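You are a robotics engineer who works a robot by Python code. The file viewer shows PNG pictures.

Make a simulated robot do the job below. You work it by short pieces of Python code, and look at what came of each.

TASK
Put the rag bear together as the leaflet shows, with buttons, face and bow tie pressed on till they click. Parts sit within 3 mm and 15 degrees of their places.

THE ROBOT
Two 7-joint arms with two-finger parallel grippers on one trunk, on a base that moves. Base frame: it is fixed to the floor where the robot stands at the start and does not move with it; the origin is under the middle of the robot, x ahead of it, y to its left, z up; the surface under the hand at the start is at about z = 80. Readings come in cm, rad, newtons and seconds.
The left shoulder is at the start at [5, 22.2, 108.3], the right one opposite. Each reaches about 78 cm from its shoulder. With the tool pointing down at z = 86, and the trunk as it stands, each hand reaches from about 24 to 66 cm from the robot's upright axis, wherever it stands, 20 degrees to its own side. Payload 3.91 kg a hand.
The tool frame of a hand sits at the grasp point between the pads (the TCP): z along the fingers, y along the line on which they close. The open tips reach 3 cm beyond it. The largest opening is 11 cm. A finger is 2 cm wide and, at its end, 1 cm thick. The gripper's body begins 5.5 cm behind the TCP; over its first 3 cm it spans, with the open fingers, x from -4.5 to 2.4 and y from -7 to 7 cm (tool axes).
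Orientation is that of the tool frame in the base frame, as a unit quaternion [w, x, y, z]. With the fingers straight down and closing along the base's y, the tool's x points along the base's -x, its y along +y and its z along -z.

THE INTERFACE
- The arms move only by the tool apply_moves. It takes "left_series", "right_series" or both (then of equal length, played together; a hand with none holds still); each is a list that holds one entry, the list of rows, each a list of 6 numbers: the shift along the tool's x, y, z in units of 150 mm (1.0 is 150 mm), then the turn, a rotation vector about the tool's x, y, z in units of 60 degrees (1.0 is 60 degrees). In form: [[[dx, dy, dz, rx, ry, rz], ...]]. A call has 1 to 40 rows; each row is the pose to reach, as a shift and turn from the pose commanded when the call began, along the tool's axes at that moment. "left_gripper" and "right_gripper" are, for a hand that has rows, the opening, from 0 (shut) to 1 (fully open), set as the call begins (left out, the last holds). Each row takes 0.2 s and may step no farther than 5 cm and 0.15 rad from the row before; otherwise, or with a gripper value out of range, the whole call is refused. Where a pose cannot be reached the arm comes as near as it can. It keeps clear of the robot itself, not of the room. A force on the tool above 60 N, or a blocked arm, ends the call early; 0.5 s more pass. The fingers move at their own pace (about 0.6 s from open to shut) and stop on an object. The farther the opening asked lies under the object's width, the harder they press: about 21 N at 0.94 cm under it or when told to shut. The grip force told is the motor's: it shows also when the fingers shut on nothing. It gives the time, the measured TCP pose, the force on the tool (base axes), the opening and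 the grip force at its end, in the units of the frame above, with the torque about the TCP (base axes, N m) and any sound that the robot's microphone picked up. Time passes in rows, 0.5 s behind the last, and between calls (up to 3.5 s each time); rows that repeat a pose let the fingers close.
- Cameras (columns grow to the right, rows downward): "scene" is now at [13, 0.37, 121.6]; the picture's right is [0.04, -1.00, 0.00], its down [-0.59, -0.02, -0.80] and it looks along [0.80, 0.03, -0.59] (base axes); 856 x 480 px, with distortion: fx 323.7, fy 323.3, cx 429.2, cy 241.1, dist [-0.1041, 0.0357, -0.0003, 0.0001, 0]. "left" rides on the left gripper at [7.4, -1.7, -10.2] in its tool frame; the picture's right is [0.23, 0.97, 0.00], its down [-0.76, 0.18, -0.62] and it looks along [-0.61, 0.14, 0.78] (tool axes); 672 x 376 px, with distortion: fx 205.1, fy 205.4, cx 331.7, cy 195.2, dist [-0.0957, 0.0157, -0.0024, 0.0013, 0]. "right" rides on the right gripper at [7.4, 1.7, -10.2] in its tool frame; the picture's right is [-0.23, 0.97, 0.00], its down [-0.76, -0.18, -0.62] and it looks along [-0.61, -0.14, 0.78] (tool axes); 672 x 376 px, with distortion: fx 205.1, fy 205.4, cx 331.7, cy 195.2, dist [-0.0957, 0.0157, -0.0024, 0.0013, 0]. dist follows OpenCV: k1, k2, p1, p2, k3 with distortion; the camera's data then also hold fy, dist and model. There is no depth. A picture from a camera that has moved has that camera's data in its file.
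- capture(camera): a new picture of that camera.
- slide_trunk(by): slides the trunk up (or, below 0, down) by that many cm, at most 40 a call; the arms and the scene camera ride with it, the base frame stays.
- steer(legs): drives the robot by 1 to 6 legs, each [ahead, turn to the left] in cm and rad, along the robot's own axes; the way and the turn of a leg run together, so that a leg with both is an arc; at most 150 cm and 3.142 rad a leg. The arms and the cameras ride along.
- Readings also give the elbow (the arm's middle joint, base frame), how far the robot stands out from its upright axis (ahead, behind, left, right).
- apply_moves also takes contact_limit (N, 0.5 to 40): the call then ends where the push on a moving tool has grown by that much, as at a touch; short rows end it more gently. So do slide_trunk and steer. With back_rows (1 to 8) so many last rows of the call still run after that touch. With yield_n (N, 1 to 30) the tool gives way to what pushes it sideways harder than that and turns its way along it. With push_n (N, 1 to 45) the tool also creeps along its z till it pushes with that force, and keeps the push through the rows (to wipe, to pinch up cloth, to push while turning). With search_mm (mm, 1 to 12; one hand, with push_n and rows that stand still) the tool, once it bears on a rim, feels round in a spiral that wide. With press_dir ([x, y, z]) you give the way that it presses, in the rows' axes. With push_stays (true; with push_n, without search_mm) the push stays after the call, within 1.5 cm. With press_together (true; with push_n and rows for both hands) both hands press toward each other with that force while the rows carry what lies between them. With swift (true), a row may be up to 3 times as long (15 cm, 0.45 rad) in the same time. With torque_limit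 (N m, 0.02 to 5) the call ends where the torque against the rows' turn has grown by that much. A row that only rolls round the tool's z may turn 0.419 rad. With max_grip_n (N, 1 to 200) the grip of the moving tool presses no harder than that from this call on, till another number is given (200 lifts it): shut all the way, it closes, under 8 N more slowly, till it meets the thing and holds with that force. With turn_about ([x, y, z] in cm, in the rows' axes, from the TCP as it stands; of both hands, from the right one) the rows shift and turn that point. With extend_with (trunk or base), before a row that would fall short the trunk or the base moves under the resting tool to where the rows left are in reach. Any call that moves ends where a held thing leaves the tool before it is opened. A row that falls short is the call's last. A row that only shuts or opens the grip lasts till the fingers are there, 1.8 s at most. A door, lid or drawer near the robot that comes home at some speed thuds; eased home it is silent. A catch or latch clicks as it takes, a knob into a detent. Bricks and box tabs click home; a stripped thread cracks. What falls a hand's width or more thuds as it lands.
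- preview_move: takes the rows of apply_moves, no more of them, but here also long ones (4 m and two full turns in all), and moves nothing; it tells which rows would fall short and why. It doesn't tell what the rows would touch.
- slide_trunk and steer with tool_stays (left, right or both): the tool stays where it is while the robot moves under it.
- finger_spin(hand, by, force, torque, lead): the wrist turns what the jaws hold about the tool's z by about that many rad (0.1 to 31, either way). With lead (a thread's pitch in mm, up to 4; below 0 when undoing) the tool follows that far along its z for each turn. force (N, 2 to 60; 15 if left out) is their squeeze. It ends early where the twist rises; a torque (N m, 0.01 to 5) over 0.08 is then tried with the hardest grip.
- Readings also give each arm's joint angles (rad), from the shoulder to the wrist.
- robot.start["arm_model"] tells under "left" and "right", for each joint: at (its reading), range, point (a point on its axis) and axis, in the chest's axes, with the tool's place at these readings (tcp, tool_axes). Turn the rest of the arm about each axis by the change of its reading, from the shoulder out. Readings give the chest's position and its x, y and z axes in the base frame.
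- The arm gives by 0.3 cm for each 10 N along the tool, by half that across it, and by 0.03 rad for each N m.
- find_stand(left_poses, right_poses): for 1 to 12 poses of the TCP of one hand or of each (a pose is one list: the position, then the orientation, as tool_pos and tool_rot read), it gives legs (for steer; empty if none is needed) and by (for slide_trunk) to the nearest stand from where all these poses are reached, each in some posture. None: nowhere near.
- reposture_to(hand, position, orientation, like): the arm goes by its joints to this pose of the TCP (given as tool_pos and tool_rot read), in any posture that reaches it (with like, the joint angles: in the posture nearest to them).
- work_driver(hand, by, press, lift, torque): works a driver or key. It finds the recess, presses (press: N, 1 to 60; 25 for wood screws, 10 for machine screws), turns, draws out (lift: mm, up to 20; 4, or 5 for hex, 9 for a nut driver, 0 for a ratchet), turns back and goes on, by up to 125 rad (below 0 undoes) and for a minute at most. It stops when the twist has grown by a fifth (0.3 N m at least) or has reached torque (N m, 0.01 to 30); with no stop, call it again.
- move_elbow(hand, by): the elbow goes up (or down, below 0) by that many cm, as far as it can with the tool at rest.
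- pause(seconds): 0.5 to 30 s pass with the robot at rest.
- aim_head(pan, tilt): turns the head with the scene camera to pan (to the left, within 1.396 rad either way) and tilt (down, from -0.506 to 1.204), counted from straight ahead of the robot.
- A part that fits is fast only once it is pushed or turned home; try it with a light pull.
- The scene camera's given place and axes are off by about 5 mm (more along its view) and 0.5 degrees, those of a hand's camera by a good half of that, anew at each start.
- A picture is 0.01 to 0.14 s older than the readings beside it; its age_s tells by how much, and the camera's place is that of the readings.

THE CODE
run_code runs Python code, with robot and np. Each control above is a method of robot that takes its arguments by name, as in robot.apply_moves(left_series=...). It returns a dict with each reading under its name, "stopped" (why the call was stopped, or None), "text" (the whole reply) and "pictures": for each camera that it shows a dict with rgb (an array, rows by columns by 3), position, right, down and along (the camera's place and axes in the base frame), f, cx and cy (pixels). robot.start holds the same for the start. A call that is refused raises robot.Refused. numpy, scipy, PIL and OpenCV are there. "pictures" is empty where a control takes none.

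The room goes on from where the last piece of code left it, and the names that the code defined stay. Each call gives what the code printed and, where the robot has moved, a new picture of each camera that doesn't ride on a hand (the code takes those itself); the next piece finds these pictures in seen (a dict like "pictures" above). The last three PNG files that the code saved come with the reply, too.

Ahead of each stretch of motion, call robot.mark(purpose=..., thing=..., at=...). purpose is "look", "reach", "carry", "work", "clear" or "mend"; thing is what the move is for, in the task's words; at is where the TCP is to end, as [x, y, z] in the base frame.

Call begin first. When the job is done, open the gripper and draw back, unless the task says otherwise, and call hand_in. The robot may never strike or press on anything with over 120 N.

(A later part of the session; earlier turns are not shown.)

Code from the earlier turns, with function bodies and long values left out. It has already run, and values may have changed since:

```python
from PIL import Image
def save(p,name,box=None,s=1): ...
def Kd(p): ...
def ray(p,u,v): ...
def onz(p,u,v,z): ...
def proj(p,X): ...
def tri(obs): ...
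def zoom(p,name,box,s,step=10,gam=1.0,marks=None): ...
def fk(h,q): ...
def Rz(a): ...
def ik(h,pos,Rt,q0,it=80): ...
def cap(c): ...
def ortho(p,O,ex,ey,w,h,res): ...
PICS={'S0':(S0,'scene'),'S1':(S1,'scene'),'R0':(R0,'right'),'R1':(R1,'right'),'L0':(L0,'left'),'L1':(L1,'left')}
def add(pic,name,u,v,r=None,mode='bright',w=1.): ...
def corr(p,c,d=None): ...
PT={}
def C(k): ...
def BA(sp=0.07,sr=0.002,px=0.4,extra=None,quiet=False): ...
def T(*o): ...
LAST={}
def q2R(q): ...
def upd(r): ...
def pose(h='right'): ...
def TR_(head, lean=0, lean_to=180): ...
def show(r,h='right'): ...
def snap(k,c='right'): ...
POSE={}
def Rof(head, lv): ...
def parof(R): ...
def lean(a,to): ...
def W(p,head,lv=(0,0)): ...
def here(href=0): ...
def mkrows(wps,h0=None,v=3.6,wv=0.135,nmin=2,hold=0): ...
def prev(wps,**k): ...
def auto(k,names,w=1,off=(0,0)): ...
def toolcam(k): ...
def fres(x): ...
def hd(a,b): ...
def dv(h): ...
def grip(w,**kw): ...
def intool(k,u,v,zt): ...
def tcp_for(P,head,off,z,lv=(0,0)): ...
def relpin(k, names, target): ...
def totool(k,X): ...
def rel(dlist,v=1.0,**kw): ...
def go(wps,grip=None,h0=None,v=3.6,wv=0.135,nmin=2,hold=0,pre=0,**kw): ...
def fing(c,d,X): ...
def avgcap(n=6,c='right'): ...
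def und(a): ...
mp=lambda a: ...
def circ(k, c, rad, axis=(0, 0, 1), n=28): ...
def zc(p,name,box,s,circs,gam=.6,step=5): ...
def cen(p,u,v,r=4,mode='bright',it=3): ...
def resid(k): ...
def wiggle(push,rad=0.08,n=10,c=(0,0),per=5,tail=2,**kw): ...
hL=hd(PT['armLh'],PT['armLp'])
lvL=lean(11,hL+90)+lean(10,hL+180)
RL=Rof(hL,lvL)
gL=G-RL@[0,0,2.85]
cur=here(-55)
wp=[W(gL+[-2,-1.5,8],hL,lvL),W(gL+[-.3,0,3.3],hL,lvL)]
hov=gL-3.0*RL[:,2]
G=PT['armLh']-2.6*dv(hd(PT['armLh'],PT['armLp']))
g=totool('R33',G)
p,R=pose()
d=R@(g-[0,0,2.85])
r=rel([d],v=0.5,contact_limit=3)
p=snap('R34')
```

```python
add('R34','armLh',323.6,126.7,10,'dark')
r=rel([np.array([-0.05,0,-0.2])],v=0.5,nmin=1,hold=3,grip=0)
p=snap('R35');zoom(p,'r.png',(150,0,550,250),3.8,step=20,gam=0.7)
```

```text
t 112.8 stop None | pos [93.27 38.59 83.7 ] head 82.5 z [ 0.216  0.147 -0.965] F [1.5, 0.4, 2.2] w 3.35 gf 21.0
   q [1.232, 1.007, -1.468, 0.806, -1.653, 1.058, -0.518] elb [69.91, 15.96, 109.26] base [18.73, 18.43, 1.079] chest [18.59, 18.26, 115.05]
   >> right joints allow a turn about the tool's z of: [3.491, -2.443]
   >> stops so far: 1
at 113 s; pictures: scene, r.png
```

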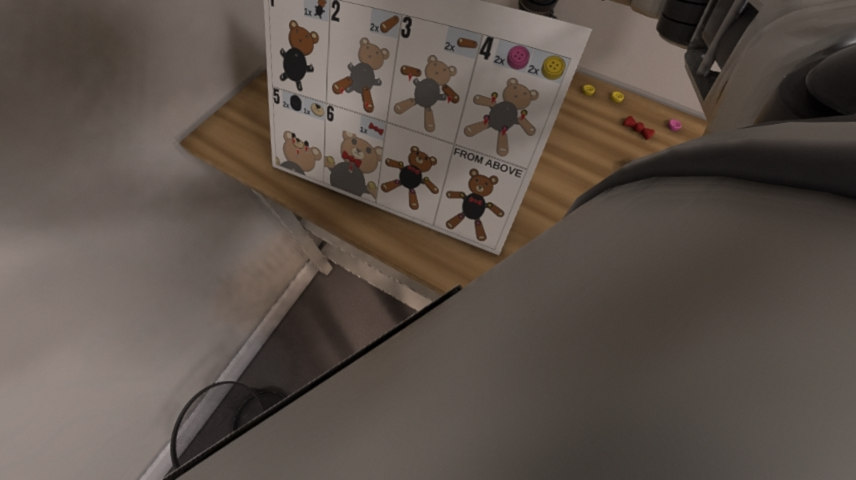

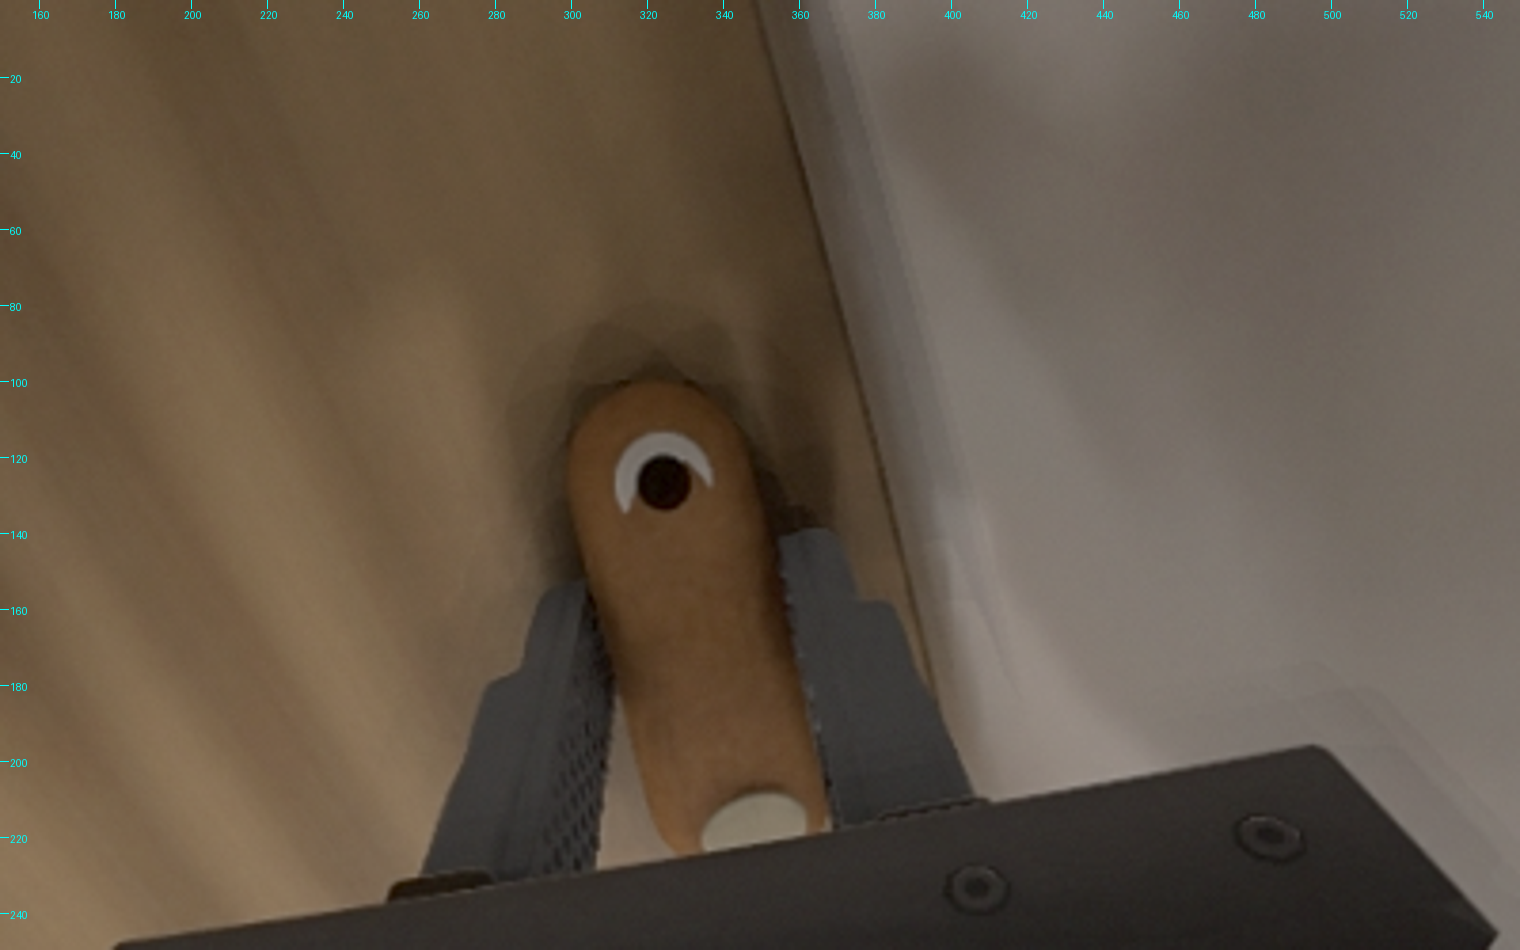

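```python
BA(sp=0.12,sr=0.003,extra=fing,quiet=True)
h34=totool('R34',PT['armLh']);p34=totool('R34',PT['armLp']);print(h34,p34,POSE['R35'][1].T@[0,0,1])
robot.mark(purpose='carry',thing='arm',at=[64.4,-8.7,83.9])
cur=here(82)
rot2=lambda v,a:(Rz(a)@np.r_[v,0])[:2]
go([cur+[-.9,-.5,3.5,0,0,0],W([85.5,29,93],hL+17,rot2(lvL,17))])
r=upd(robot.steer(legs=[[0,np.radians(43)-LAST['robot x, y, heading'][2]]]));show(r)
snap('R36');q=avgcap();PICS['R36']=(q,'right');zoom(q,'r.png',(0,0,672,376),2.3,step=50,gam=0.7)
ims=[zoom(PICS[k][0],None,(305,108,343,146),18,step=5,gam=.6) for k in('R35','R36')]
Image.fromarray(np.hstack([np.array(a) for a in ims])).save('a.png')
```

```text
[2.56842605 0.03887291 2.53256983] [-3.6767435   0.25941176  0.67329021] [ 0.17735271  0.19204477 -0.96522786]
t 114.7 stop None | pos [85.74 29.04 92.84] head 99.5 z [ 0.157  0.197 -0.968] F [0.2, -0.2, -0.1] w 3.35 gf 21.2
   q [1.342, 1.55, -1.473, 1.573, -1.632, 1.19, -0.6] elb [68.22, 0.58, 115.13] base [18.73, 18.44, 1.08] chest [18.61, 18.15, 115.37]
   >> right joints allow a turn about the tool's z of: [3.491, -2.269]
   >> stops so far: 1
t 116.3 stop None | pos [85.53  7.   92.82] head 80.9 z [ 0.213  0.132 -0.968] F [-0.1, -0.1, 0.0] w 3.35 gf 20.7
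   q [1.342, 1.546, -1.471, 1.576, -1.639, 1.196, -0.593] elb [59.67, -14.24, 114.95] base [18.91, 18.39, 0.756] chest [18.61, 18.13, 115.37]
   >> stops so far: 1
at 116 s; pictures: scene, r.png, a.png
```

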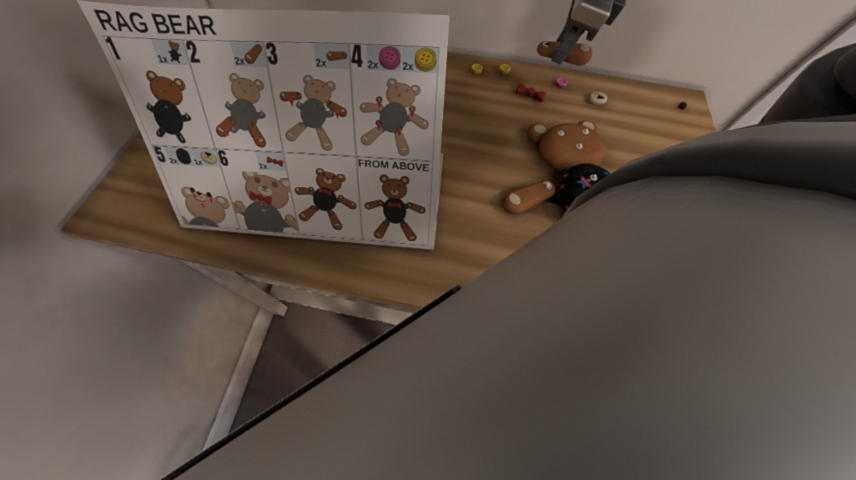

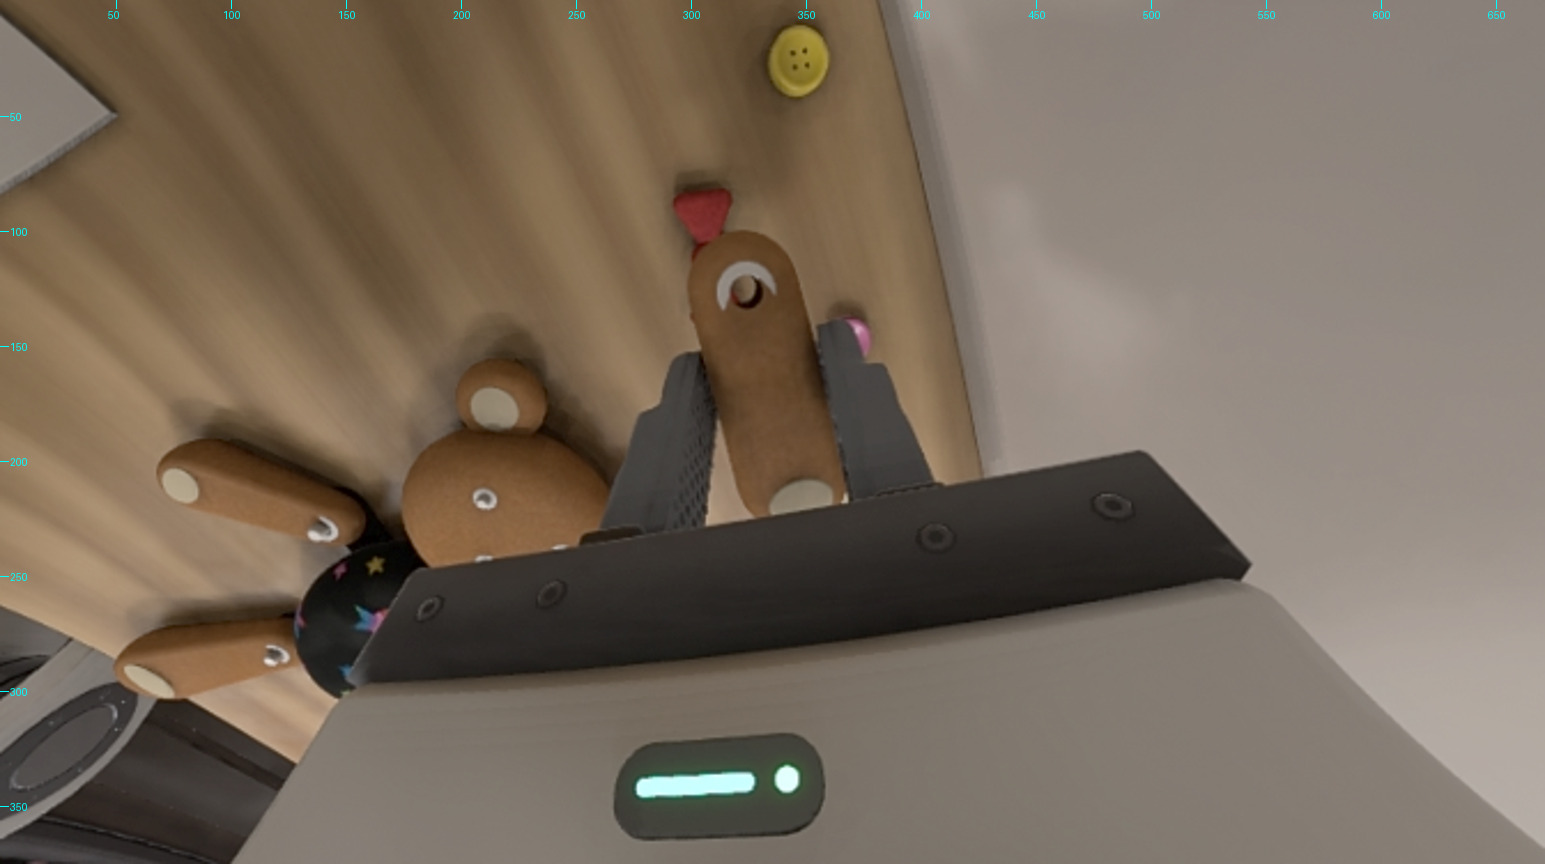

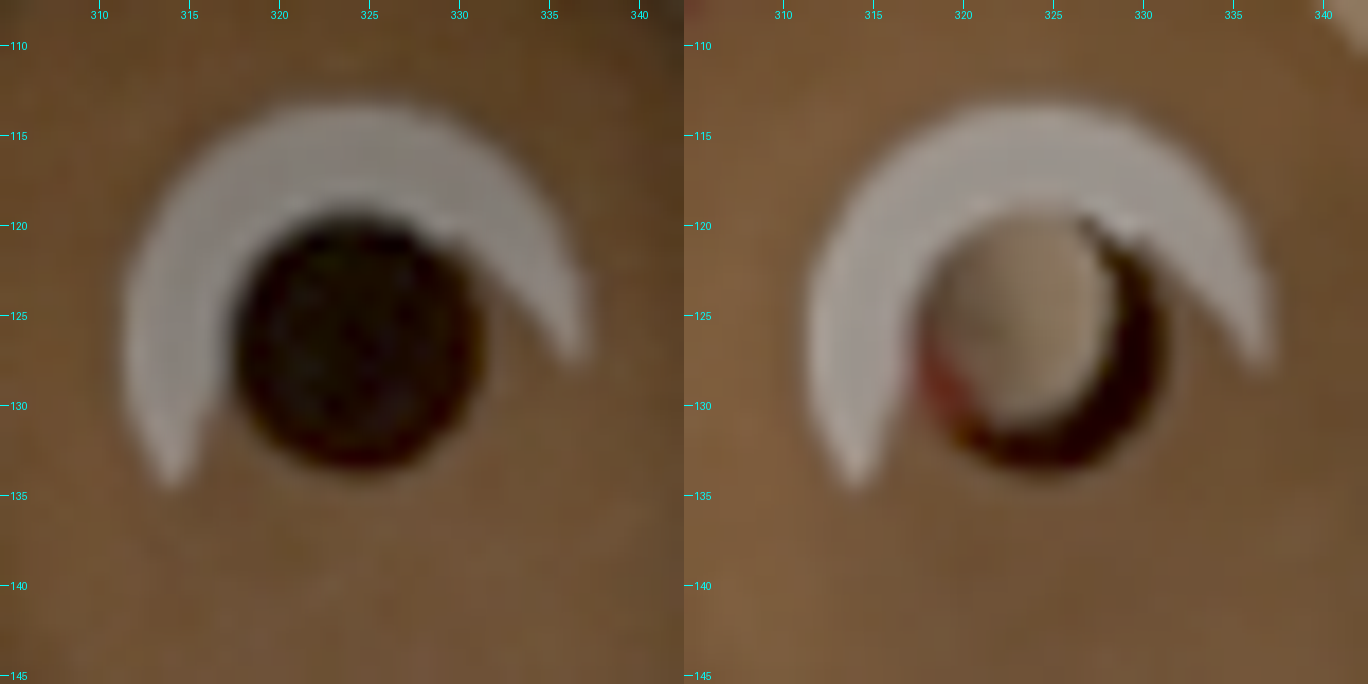

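```python
ht=intool('R36',324.3,126.7,2.37);hb=intool('R36',322.2,125.0,2.37+1.73);ax=(hb-ht)/np.linalg.norm(hb-ht);print(ht,hb,ax)
up0=POSE['R35'][1].T@[0,0,1.];limb0=(h34-p34);limb0-=up0*(limb0@up0);limb0/=np.linalg.norm(limb0)
axp=-(up0*np.cos(np.radians(3))+limb0*np.sin(np.radians(3)));print('expected',axp)
AXt=(ax+axp)/np.linalg.norm(ax+axp);lx=limb0-AXt*(limb0@AXt);lx/=np.linalg.norm(lx)
Bt=np.array([lx,np.cross(AXt,lx),AXt]).T;Bw=np.array([dv(85),np.cross([0,0,-1],dv(85)),[0,0,-1]]).T
Rt=Bw@Bt.T;hh,lv=parof(Rt);print(hh,lv)
HBt=hb
t=PT['shR']+[0,0,0.9]-Rt@HBt;print(t)
wp=[W([74,-3,92],hh,lv),W(t+[1.5,0,2.5],hh,lv),W(t+[.15,0,.6],hh,lv),W(t,hh,lv)]
prev(wp+[W(t+[0,0,-3.3],hh,lv)])
```

```text
[2.63206876 0.09241482 2.37      ] [ 2.18432537 -0.21866625  4.1       ] [-0.24684346 -0.17150075  0.95375877]
expected [-0.22860277 -0.19113159  0.95457293]
84.9092092937784 [-11.73684965 -12.84255662]
[64.45292314 -8.75086823 87.05851078]
11 rows: every row is in reach
at 116 s; pictures: scene
```

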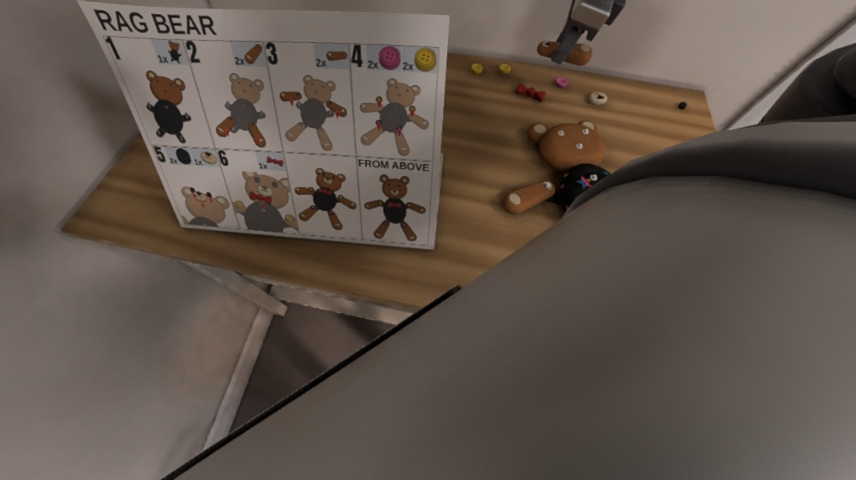

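```python
add('R36','y1',347.8,25.6,w=.7)
go(wp);NOMT=t.copy()
snap('R37');q=avgcap();PICS['R37']=(q,'right');print('lag',pose()[0]-t)
zoom(q,'r.png',(150,0,550,250),3.8,step=20,gam=0.7,marks=proj(C('R37'),[PT[n] for n in('shR','st','sp','sb','studB','studN')]))
zc(q,'a.png',(305,108,343,146),22,[],gam=.6)
```

```text
t 118.7 stop None | pos [64.45 -8.49 86.8 ] head 85.9 z [ 0.204  0.22  -0.954] F [0.6, 0.3, 0.1] w 3.35 gf 21.0
   q [1.321, 2.368, -1.915, 2.157, -1.592, 0.75, -1.004] elb [38.16, -23.98, 119.57] base [18.91, 18.39, 0.756] chest [18.67, 18.24, 115.47]
   >> right joints allow a turn about the tool's z of: [4.014, -1.92]
   >> stops so far: 1
lag [-0.00292314  0.26086823 -0.25851078]
at 119 s; pictures: scene, r.png, a.png
```

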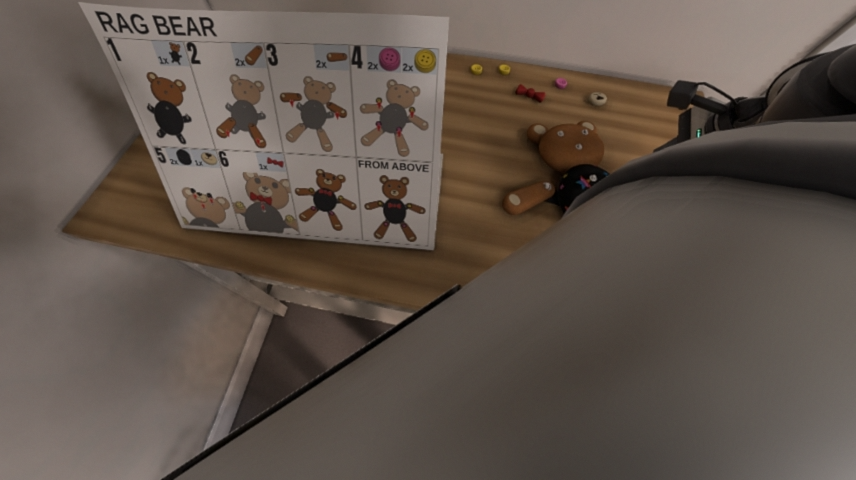

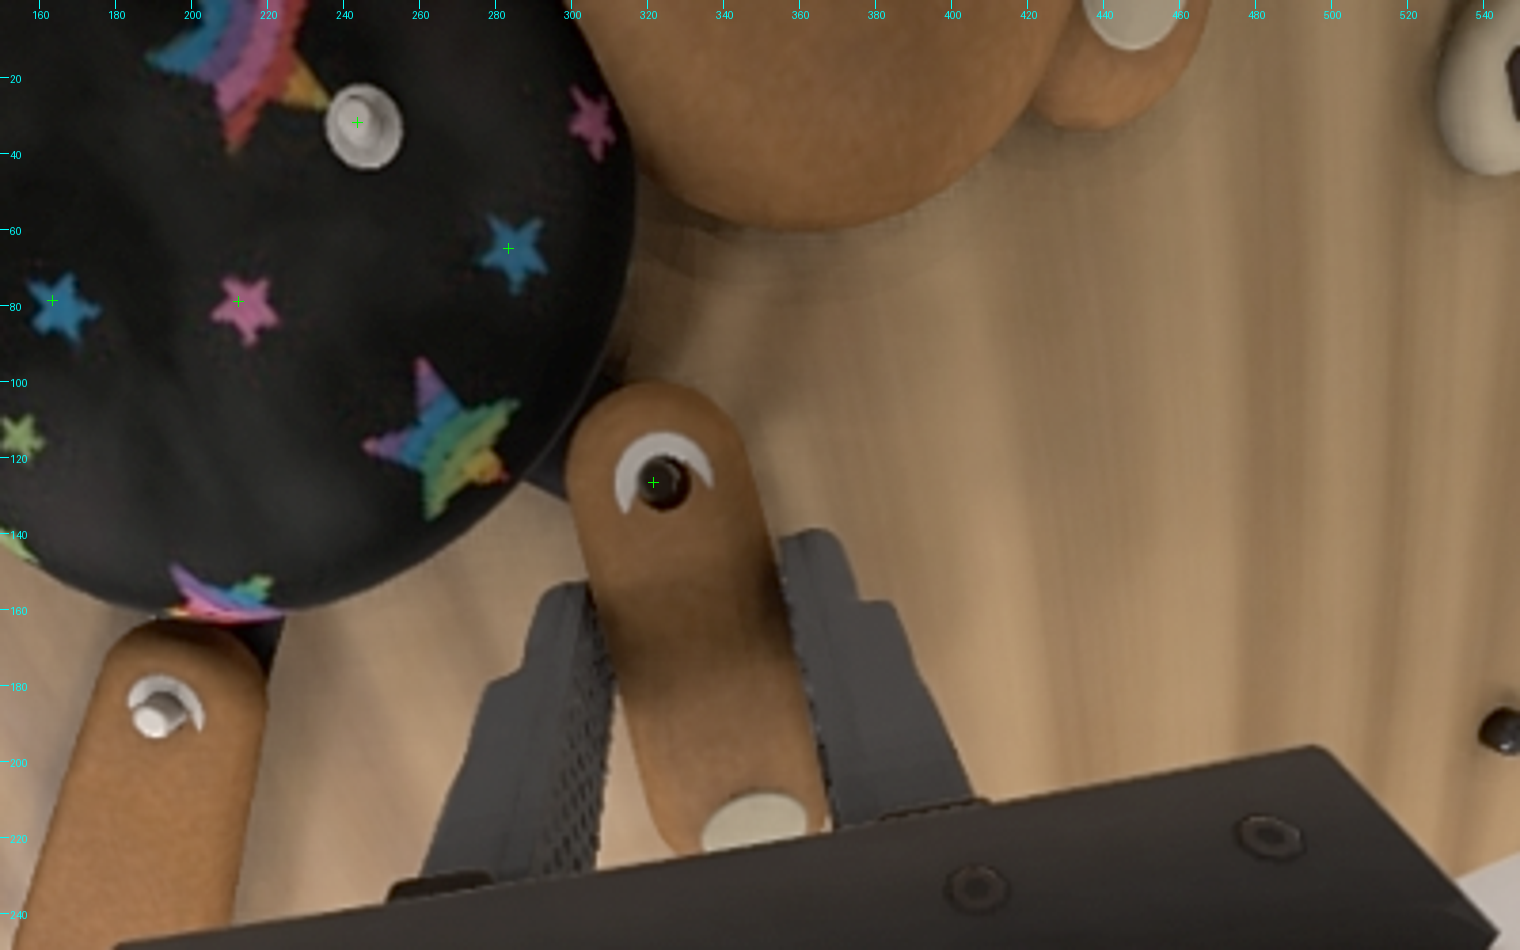

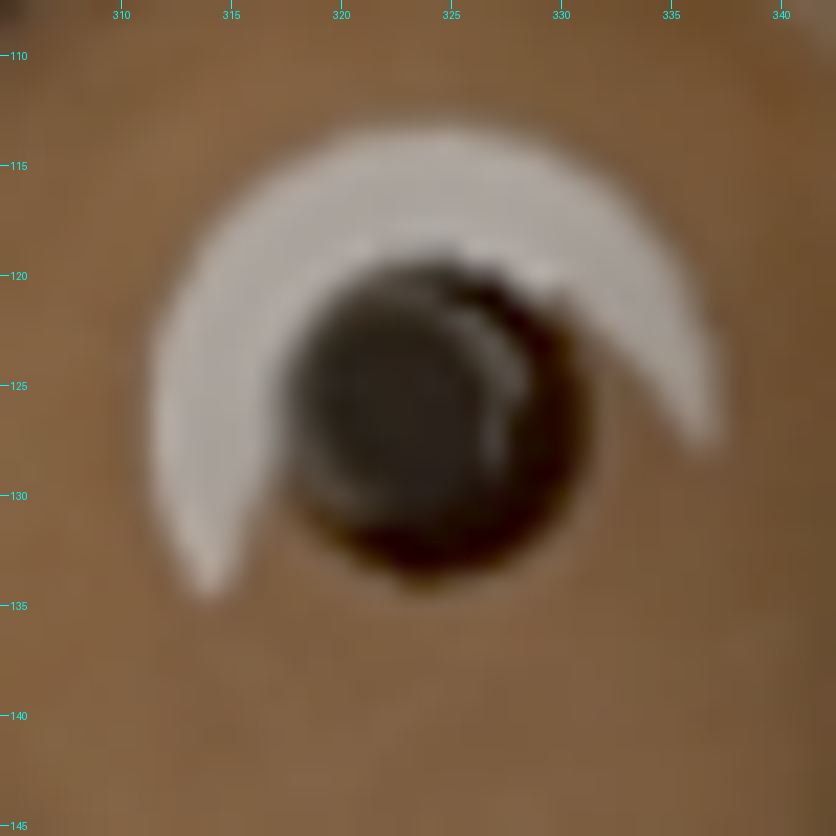

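```python
m=auto('R37',['st','sp','sb','sg'],off=(2,2));add('R37','studB',245.3,33,w=.5);add('R37','hipR',189.7,188.3,w=.7);add('R37','shR',322.8,126.6,w=.8)
BA(sp=0.12,sr=0.003,extra=fing,quiet=True)
pt=totool('R37',PT['shR']);print(resid('R37'),pt);p,R=pose();d=R@(pt-HBt);print(d,R@(intool('R37',322.8,126.6,pt[2])-HBt))
```

```text
st -0.3 -0.9; sp 0.1 -0.5; sb 0.2 -0.1; sg 0.3 -0.3; 
[('st', [285.0, 65.9], [-0.0, 0.1]), ('sp', [214.3, 80.5], [-0.0, -0.0]), ('sb', [165.5, 80.6], [0.0, -0.2]), ('sg', [155.1, 114.6], [-0.0, -0.2]), ('studB', [245.3, 33.0], [-0.1, 0.3]), ('hipR', [189.7, 188.3], [-0.0, 0.2]), ('shR', [322.8, 126.6], [0.0, 0.3])] [ 1.85745394 -0.2762477   4.64877711]
[ 0.03274797 -0.18934551 -0.61187639] [ 0.03571935 -0.17047846 -0.60689299]
at 119 s; pictures: none, as the robot has not moved
```

```python
p0=pose()[0]
r=rel([np.array([0.03,-0.05,-0.4])],v=0.3);print(pose()[0]-p0)
snap('R38');q=avgcap();PICS['R38']=(q,'right')
m=auto('R38',['st','sp','sb','sg'],off=(2,2))
BA(sp=0.12,sr=0.003,extra=fing,quiet=True)
pt=totool('R38',PT['shR']);print(resid('R38'),pt);p,R=pose();d=R@(pt-HBt);print(d)
a=zc(q,None,(308,112,338,142),20,[],gam=.5);b=zc(q,None,(308,112,338,142),20,[circ(0,pt,.3,AXt),circ(0,HBt,.44,AXt)],gam=.5)
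Image.fromarray(np.hstack([np.array(a),np.array(b)])).save('r.png')
```

```text
t 119.3 stop None | pos [64.68 -8.57 86.67] head 85.9 z [ 0.204  0.22  -0.954] F [0.0, 0.0, 0.0] w 3.35 gf 20.8
   q [1.321, 2.361, -1.92, 2.147, -1.59, 0.747, -1.007] elb [38.74, -24.13, 119.67] base [18.91, 18.39, 0.756] chest [18.67, 18.23, 115.47]
   >> right joints allow a turn about the tool's z of: [4.014, -1.92]
   >> stops so far: 1
[ 0.23 -0.08 -0.13]
st 0.2 1.3; sp 1.1 1.3; sb 1.7 1.5; sg 1.8 0.9; 
[('st', [281.8, 64.1], [0.0, 0.1]), ('sp', [209.9, 79.1], [-0.0, 0.0]), ('sb', [160.5, 79.1], [-0.0, -0.1]), ('sg', [150.2, 113.7], [-0.1, -0.1])] [ 2.00480789 -0.37218145  4.41972465]
[-0.09732016 -0.08596004 -0.3757086 ]
at 119 s; pictures: scene, r.png
```

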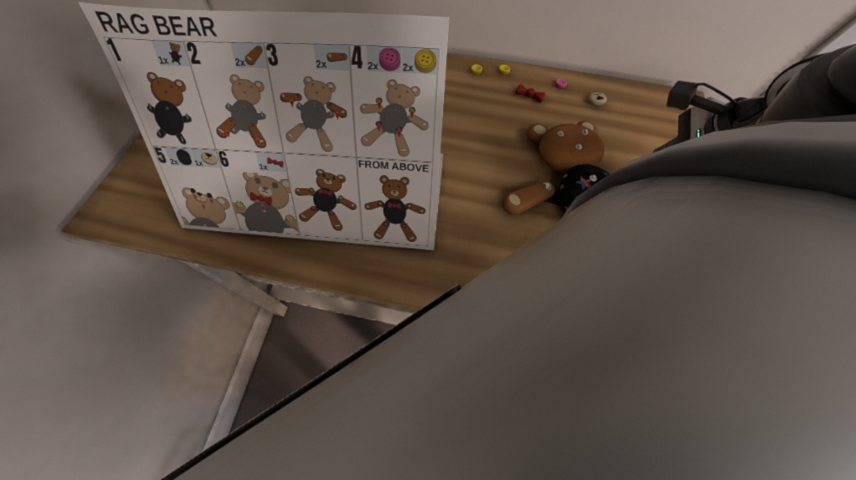

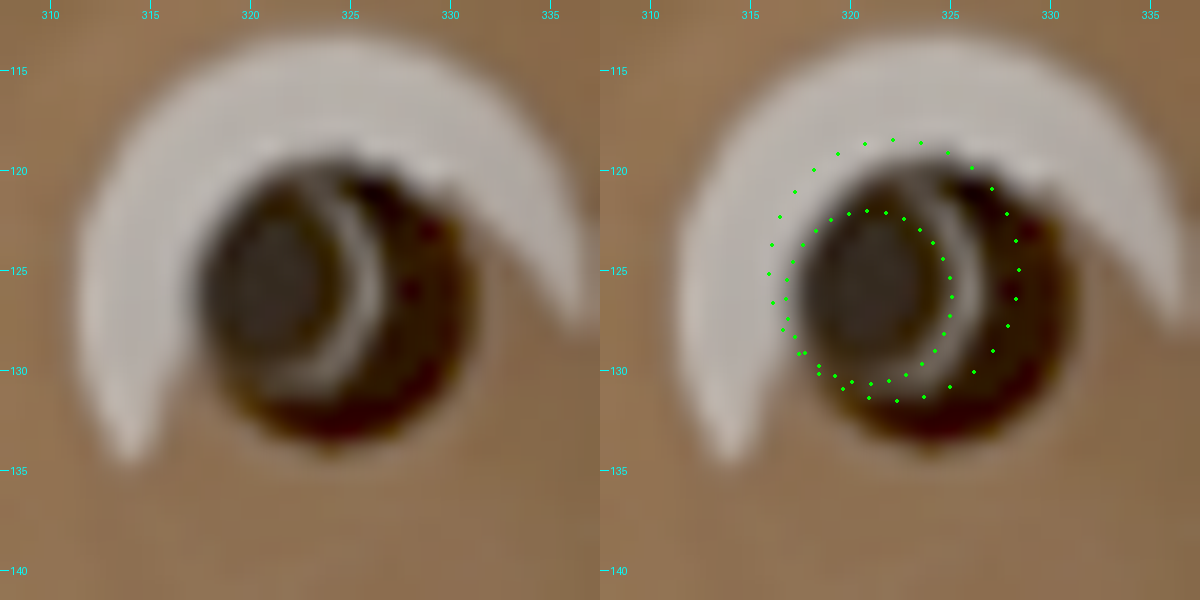

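```python
p0=pose()[0];d=np.array([-0.11,-0.065,0])
r=rel([d+[0,0,-.05],d+[0,0,-.3],d+[0,0,-3.1]],v=0.3,contact_limit=3.5);print(pose()[0]-p0)
p=snap('R39');zoom(p,'r.png',(230,60,430,230),6,gam=0.7)
```

```text
t 120.6 stop stopped in row 4 (right hand): the force on the tool changed by as much as was asked; the commanded pose now lies on the row's line, as far along as the tool got | pos [64.26 -9.01 86.32] head 85.9 z [ 0.204  0.22  -0.954] F [-0.2, -0.8, 0.9] w 3.35 gf 20.9
   q [1.321, 2.367, -1.936, 2.145, -1.593, 0.735, -1.016] elb [38.64, -23.67, 119.8] base [18.91, 18.39, 0.756] chest [18.66, 18.23, 115.47]
   >> right joints allow a turn about the tool's z of: [4.014, -1.92]
   >> stops so far: 1
   >> stopped in row 4 (right hand): the force on the tool changed by as much as was asked; the commanded pose now lies on the row's line, as far along as the tool got
[-0.42 -0.44 -0.35]
at 121 s; pictures: scene, r.png
```

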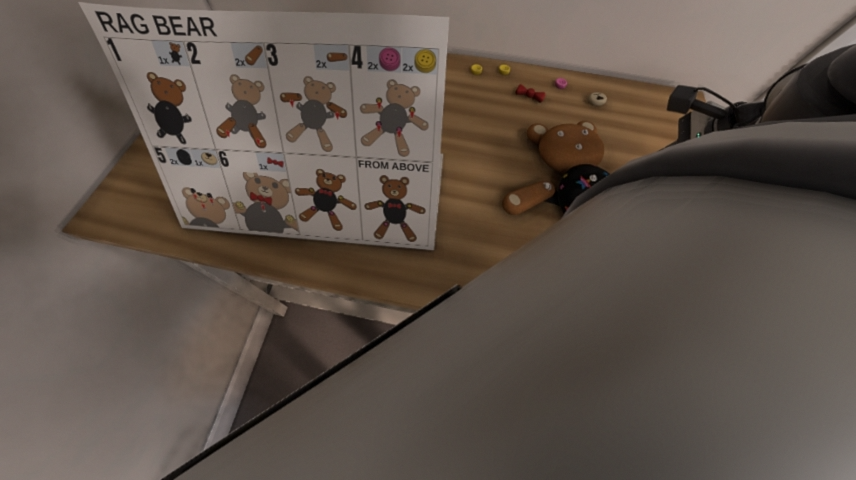

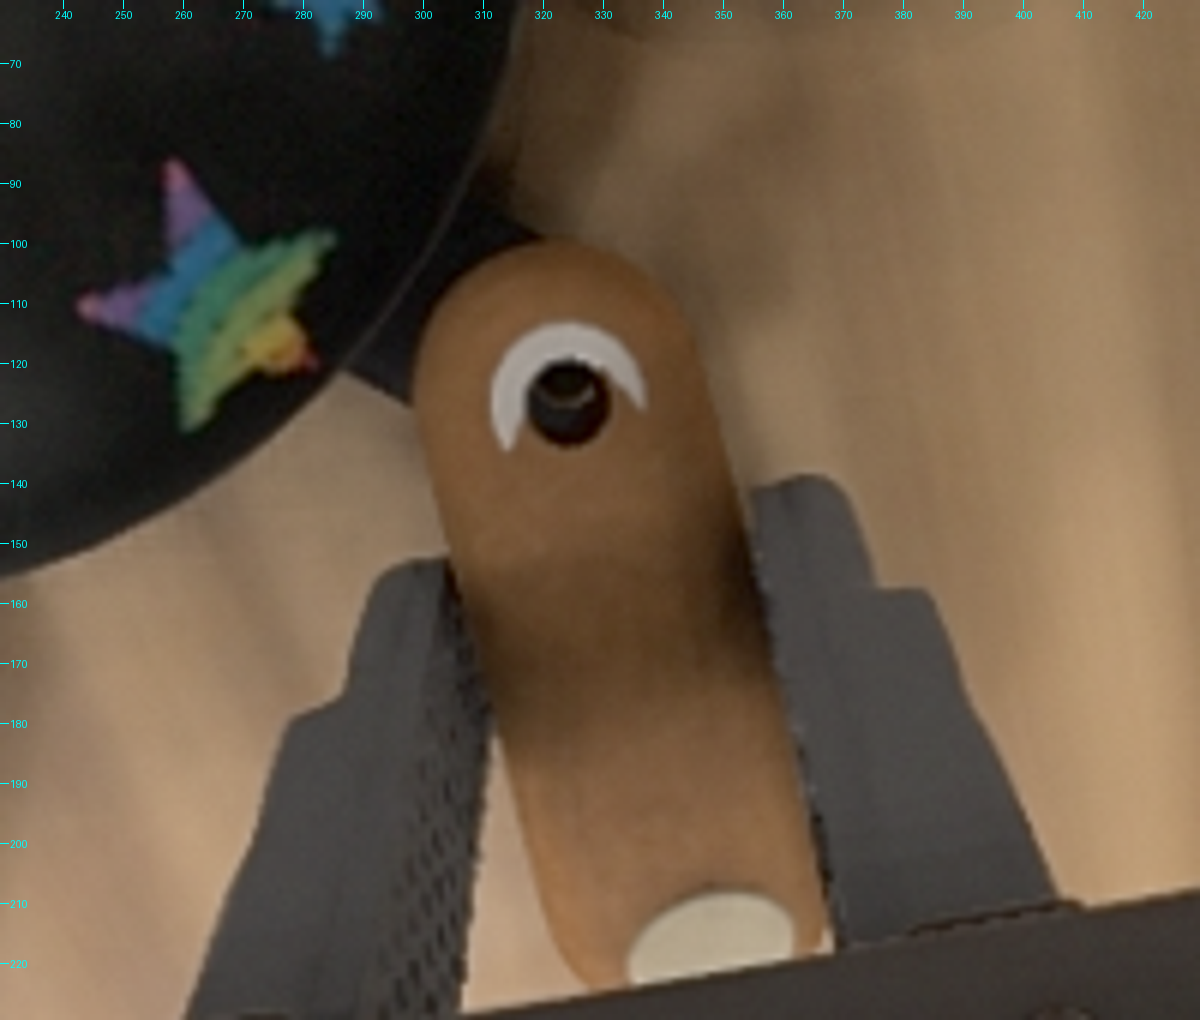

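```python
q=avgcap();PICS['R39']=(q,'right')
m=auto('R39',['st','sp','sb','sg'],off=(0,0))
BA(sp=0.12,sr=0.003,extra=fing,quiet=True)
pt=totool('R39',PT['shR']);print(resid('R39'),pt);p,R=pose();d=R@(pt-HBt);print(d)
a=zc(q,None,(308,112,338,142),20,[],gam=.5);b=zc(q,None,(308,112,338,142),20,[circ(0,pt,.3,AXt),circ(0,HBt,.44,AXt)],gam=.5)
Image.fromarray(np.hstack([np.array(a),np.array(b)])).save('r.png')
```

```text
st 2.5 1.4; sp 2.9 1.6; sb 3.2 1.8; sg 3.2 1.5; 
[('st', [284.3, 57.0], [-0.0, 0.1]), ('sp', [210.0, 72.3], [-0.0, 0.0]), ('sb', [158.8, 72.3], [0.0, -0.1]), ('sg', [148.1, 108.3], [-0.1, -0.1])] [ 2.31458936 -0.07587126  4.22634799]
[ 0.17422969  0.13758377 -0.06354252]
at 121 s; pictures: r.png
```

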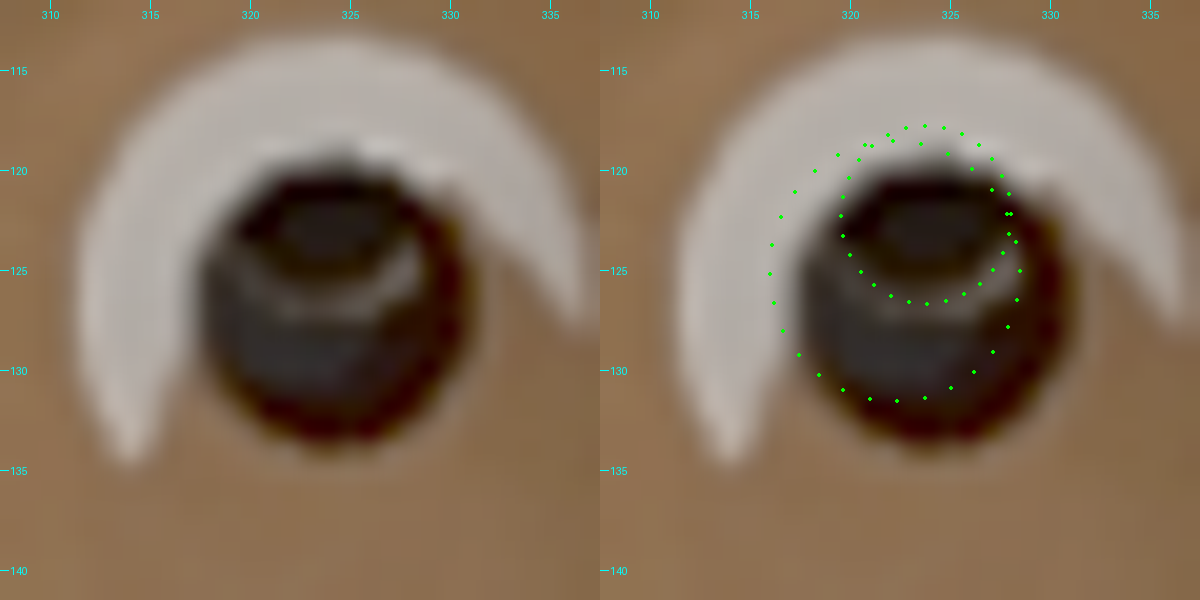

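```python
def wig(push,d=(0,0),rad=0.07,n=6,per=5,ramp=3,tail=2,**kw):
    p0,R=pose();d=np.r_[d[0],d[1],0];L=[d*(i+1)/ramp for i in range(ramp)]
    L+=[d+rad*np.array([np.cos(2*np.pi*i/per),np.sin(2*np.pi*i/per),0]) for i in range(n)]+[d]*tail
    rows=[np.r_[R.T@x/15,0,0,0].round(6).tolist() for x in L]
    r=upd(robot.apply_moves(right_series=[rows],push_n=push,press_dir=(R.T@[0,0,-1.]).round(4).tolist(),**kw));show(r);print('moved',(pose()[0]-p0).round(2));return r
z0=pose()[0][2]
wig(2.5,(0.17,0.16))
p=snap('R40');zoom(p,'r.png',(230,60,430,230),6,gam=0.6)
```

```text
t 123.2 stop None | pos [64.63 -8.58 85.89] head 86.0 z [ 0.202  0.221 -0.954] F [-0.4, 0.0, 0.9] w 3.35 gf 21.1
   q [1.321, 2.344, -1.95, 2.135, -1.606, 0.719, -1.0] elb [39.05, -23.9, 119.52] base [18.91, 18.39, 0.756] chest [18.66, 18.23, 115.47]
   >> right joints allow a turn about the tool's z of: [4.014, -1.92]
   >> stops so far: 1
moved [ 0.37  0.43 -0.43]
at 123 s; pictures: scene, r.png
```

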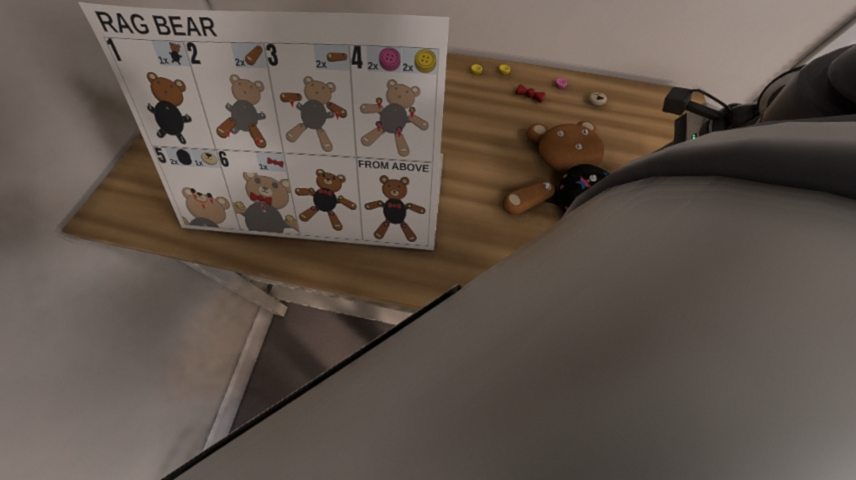

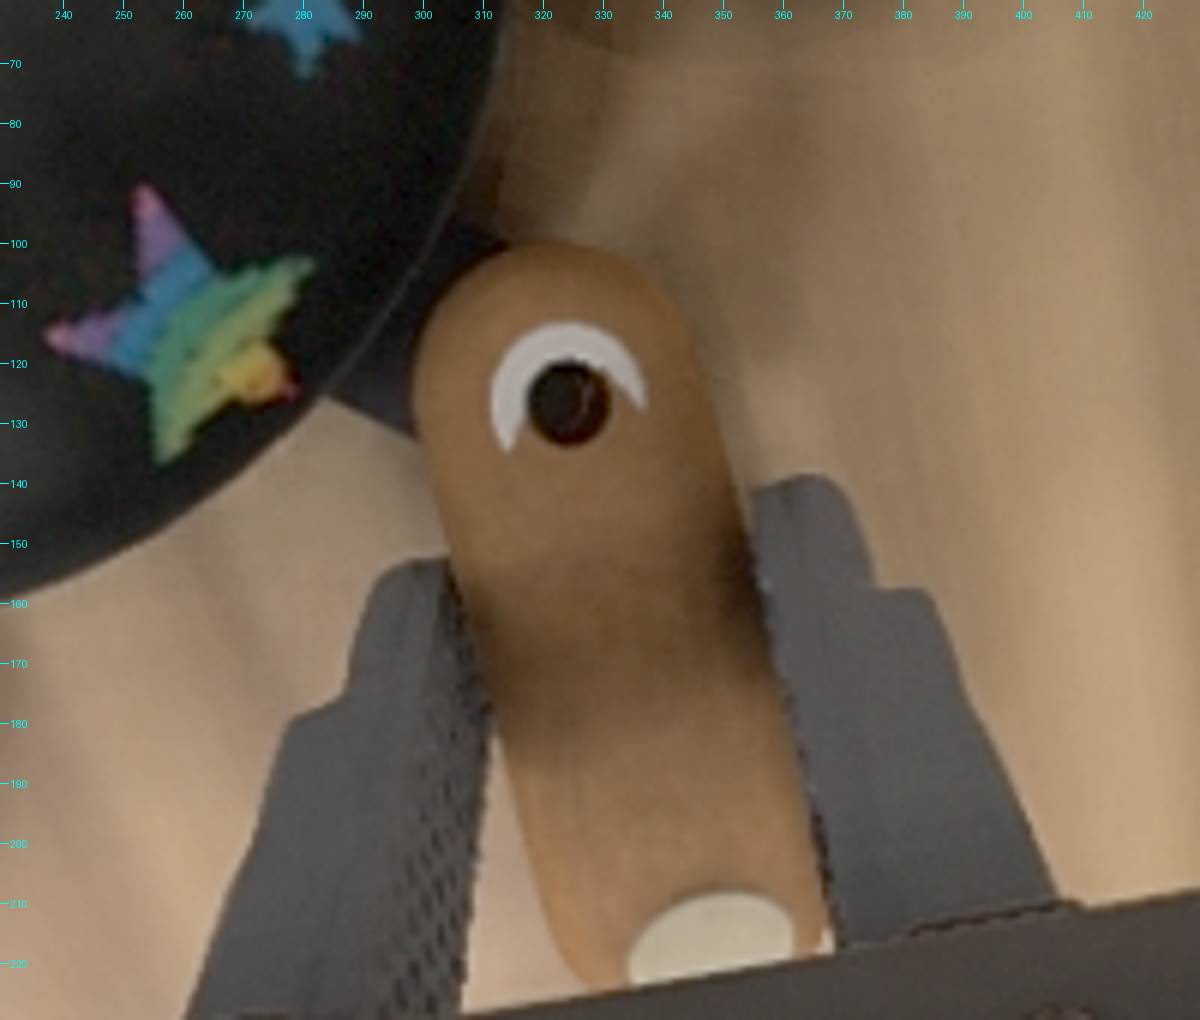

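```python
p0=pose()[0]
r=rel([np.array([-0.03,-0.03,-2.2])],v=0.35,contact_limit=4.5);print(pose()[0]-p0)
p=snap('R41');zoom(p,'r.png',(130,0,430,230),4.5,gam=0.6)
```

```text
t 125.4 stop stopped in row 8 (right hand): the force on the tool changed by as much as was asked; the commanded pose now lies on the row's line, as far along as the tool got | pos [64.55 -8.68 83.95] head 85.8 z [ 0.203  0.217 -0.955] F [-0.5, -0.1, 1.0] w 3.35 gf 21.5
   q [1.328, 2.304, -2.018, 2.108, -1.655, 0.66, -0.97] elb [40.45, -23.84, 118.86] base [18.91, 18.39, 0.756] chest [18.66, 18.23, 115.47]
   >> right joints allow a turn about the tool's z of: [4.014, -1.92]
   >> stops so far: 1
   >> stopped in row 8 (right hand): the force on the tool changed by as much as was asked; the commanded pose now lies on the row's line, as far along as the tool got
[-0.08 -0.1  -1.94]
at 125 s; pictures: scene, r.png
```

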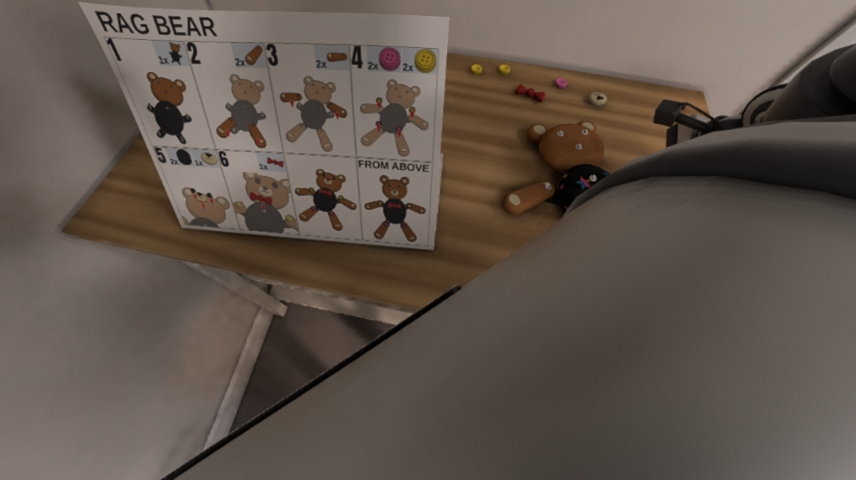

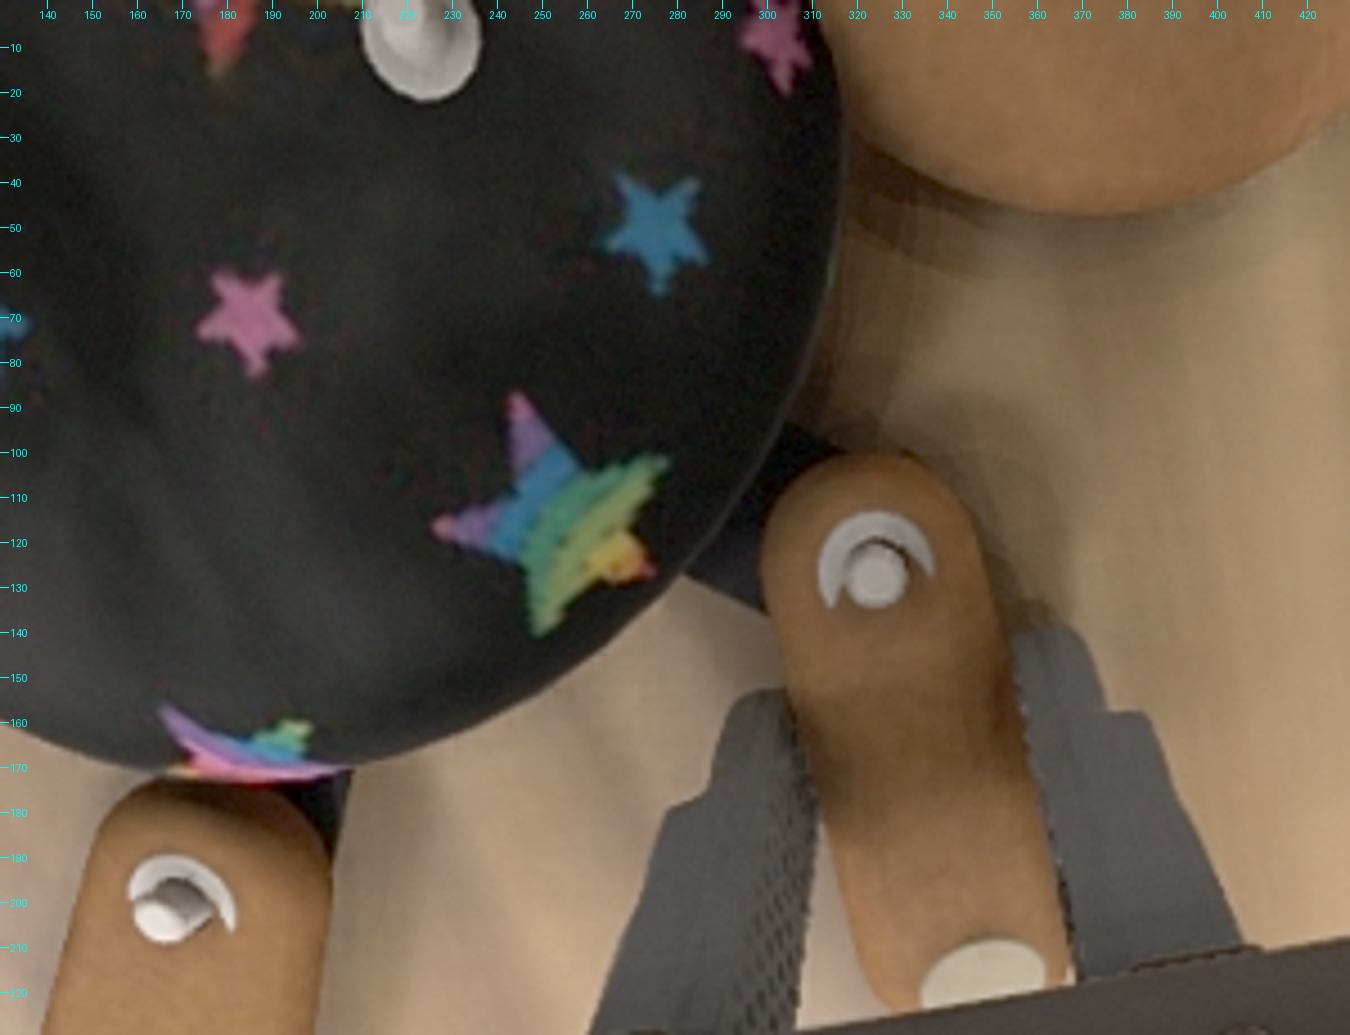

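```python
def tile(lst,name,cols=4):
    ims=[np.array(x) for x in lst];h=max(i.shape[0] for i in ims);w=max(i.shape[1] for i in ims)
    ims=[np.pad(i,((0,h-i.shape[0]),(0,w-i.shape[1]),(0,0))) for i in ims]
    while len(ims)%cols: ims.append(np.zeros_like(ims[0]))
    Image.fromarray(np.vstack([np.hstack(ims[i:i+cols]) for i in range(0,len(ims),cols)])).save(name)
def wcirc(q,c,rad,n=24):
    th=np.linspace(0,2*np.pi,n,endpoint=False);return proj(q,np.array(c)+rad*np.stack([np.cos(th),np.sin(th),0*th],1))
L=[]
for k,n,rad in [('R7','y1',1.08),('R11','y1',1.08),('R36','y1',1.08),('R15','y1',1.08),('R7','pink2',1.2),('R11','pink2',1.2),('R23','pink1h',1.2),('R7','pink1h',1.2)]:
    q=C(k);u,v=proj(q,PT[n])[0].round().astype(int);c=PT[n]
    L.append(zc(PICS[k][0],None,(u-22,v-20,u+22,v+20),8.5,[wcirc(q,[c[0],c[1],80.95],rad),wcirc(q,[c[0],c[1],80.0],rad*.8)],gam=.7,step=10))
tile(L,'r.png');print(PT['y1'],PT['y2'],PT['pink2'],PT['pink1h'])
```

```text
[93.03576019 15.56965656 80.86140609] [92.00785853 21.58019577 80.80471693] [90.75625244  3.42868338 80.86599825] [ 66.81140915 -23.16695722  80.79927016]
at 125 s; pictures: r.png
```

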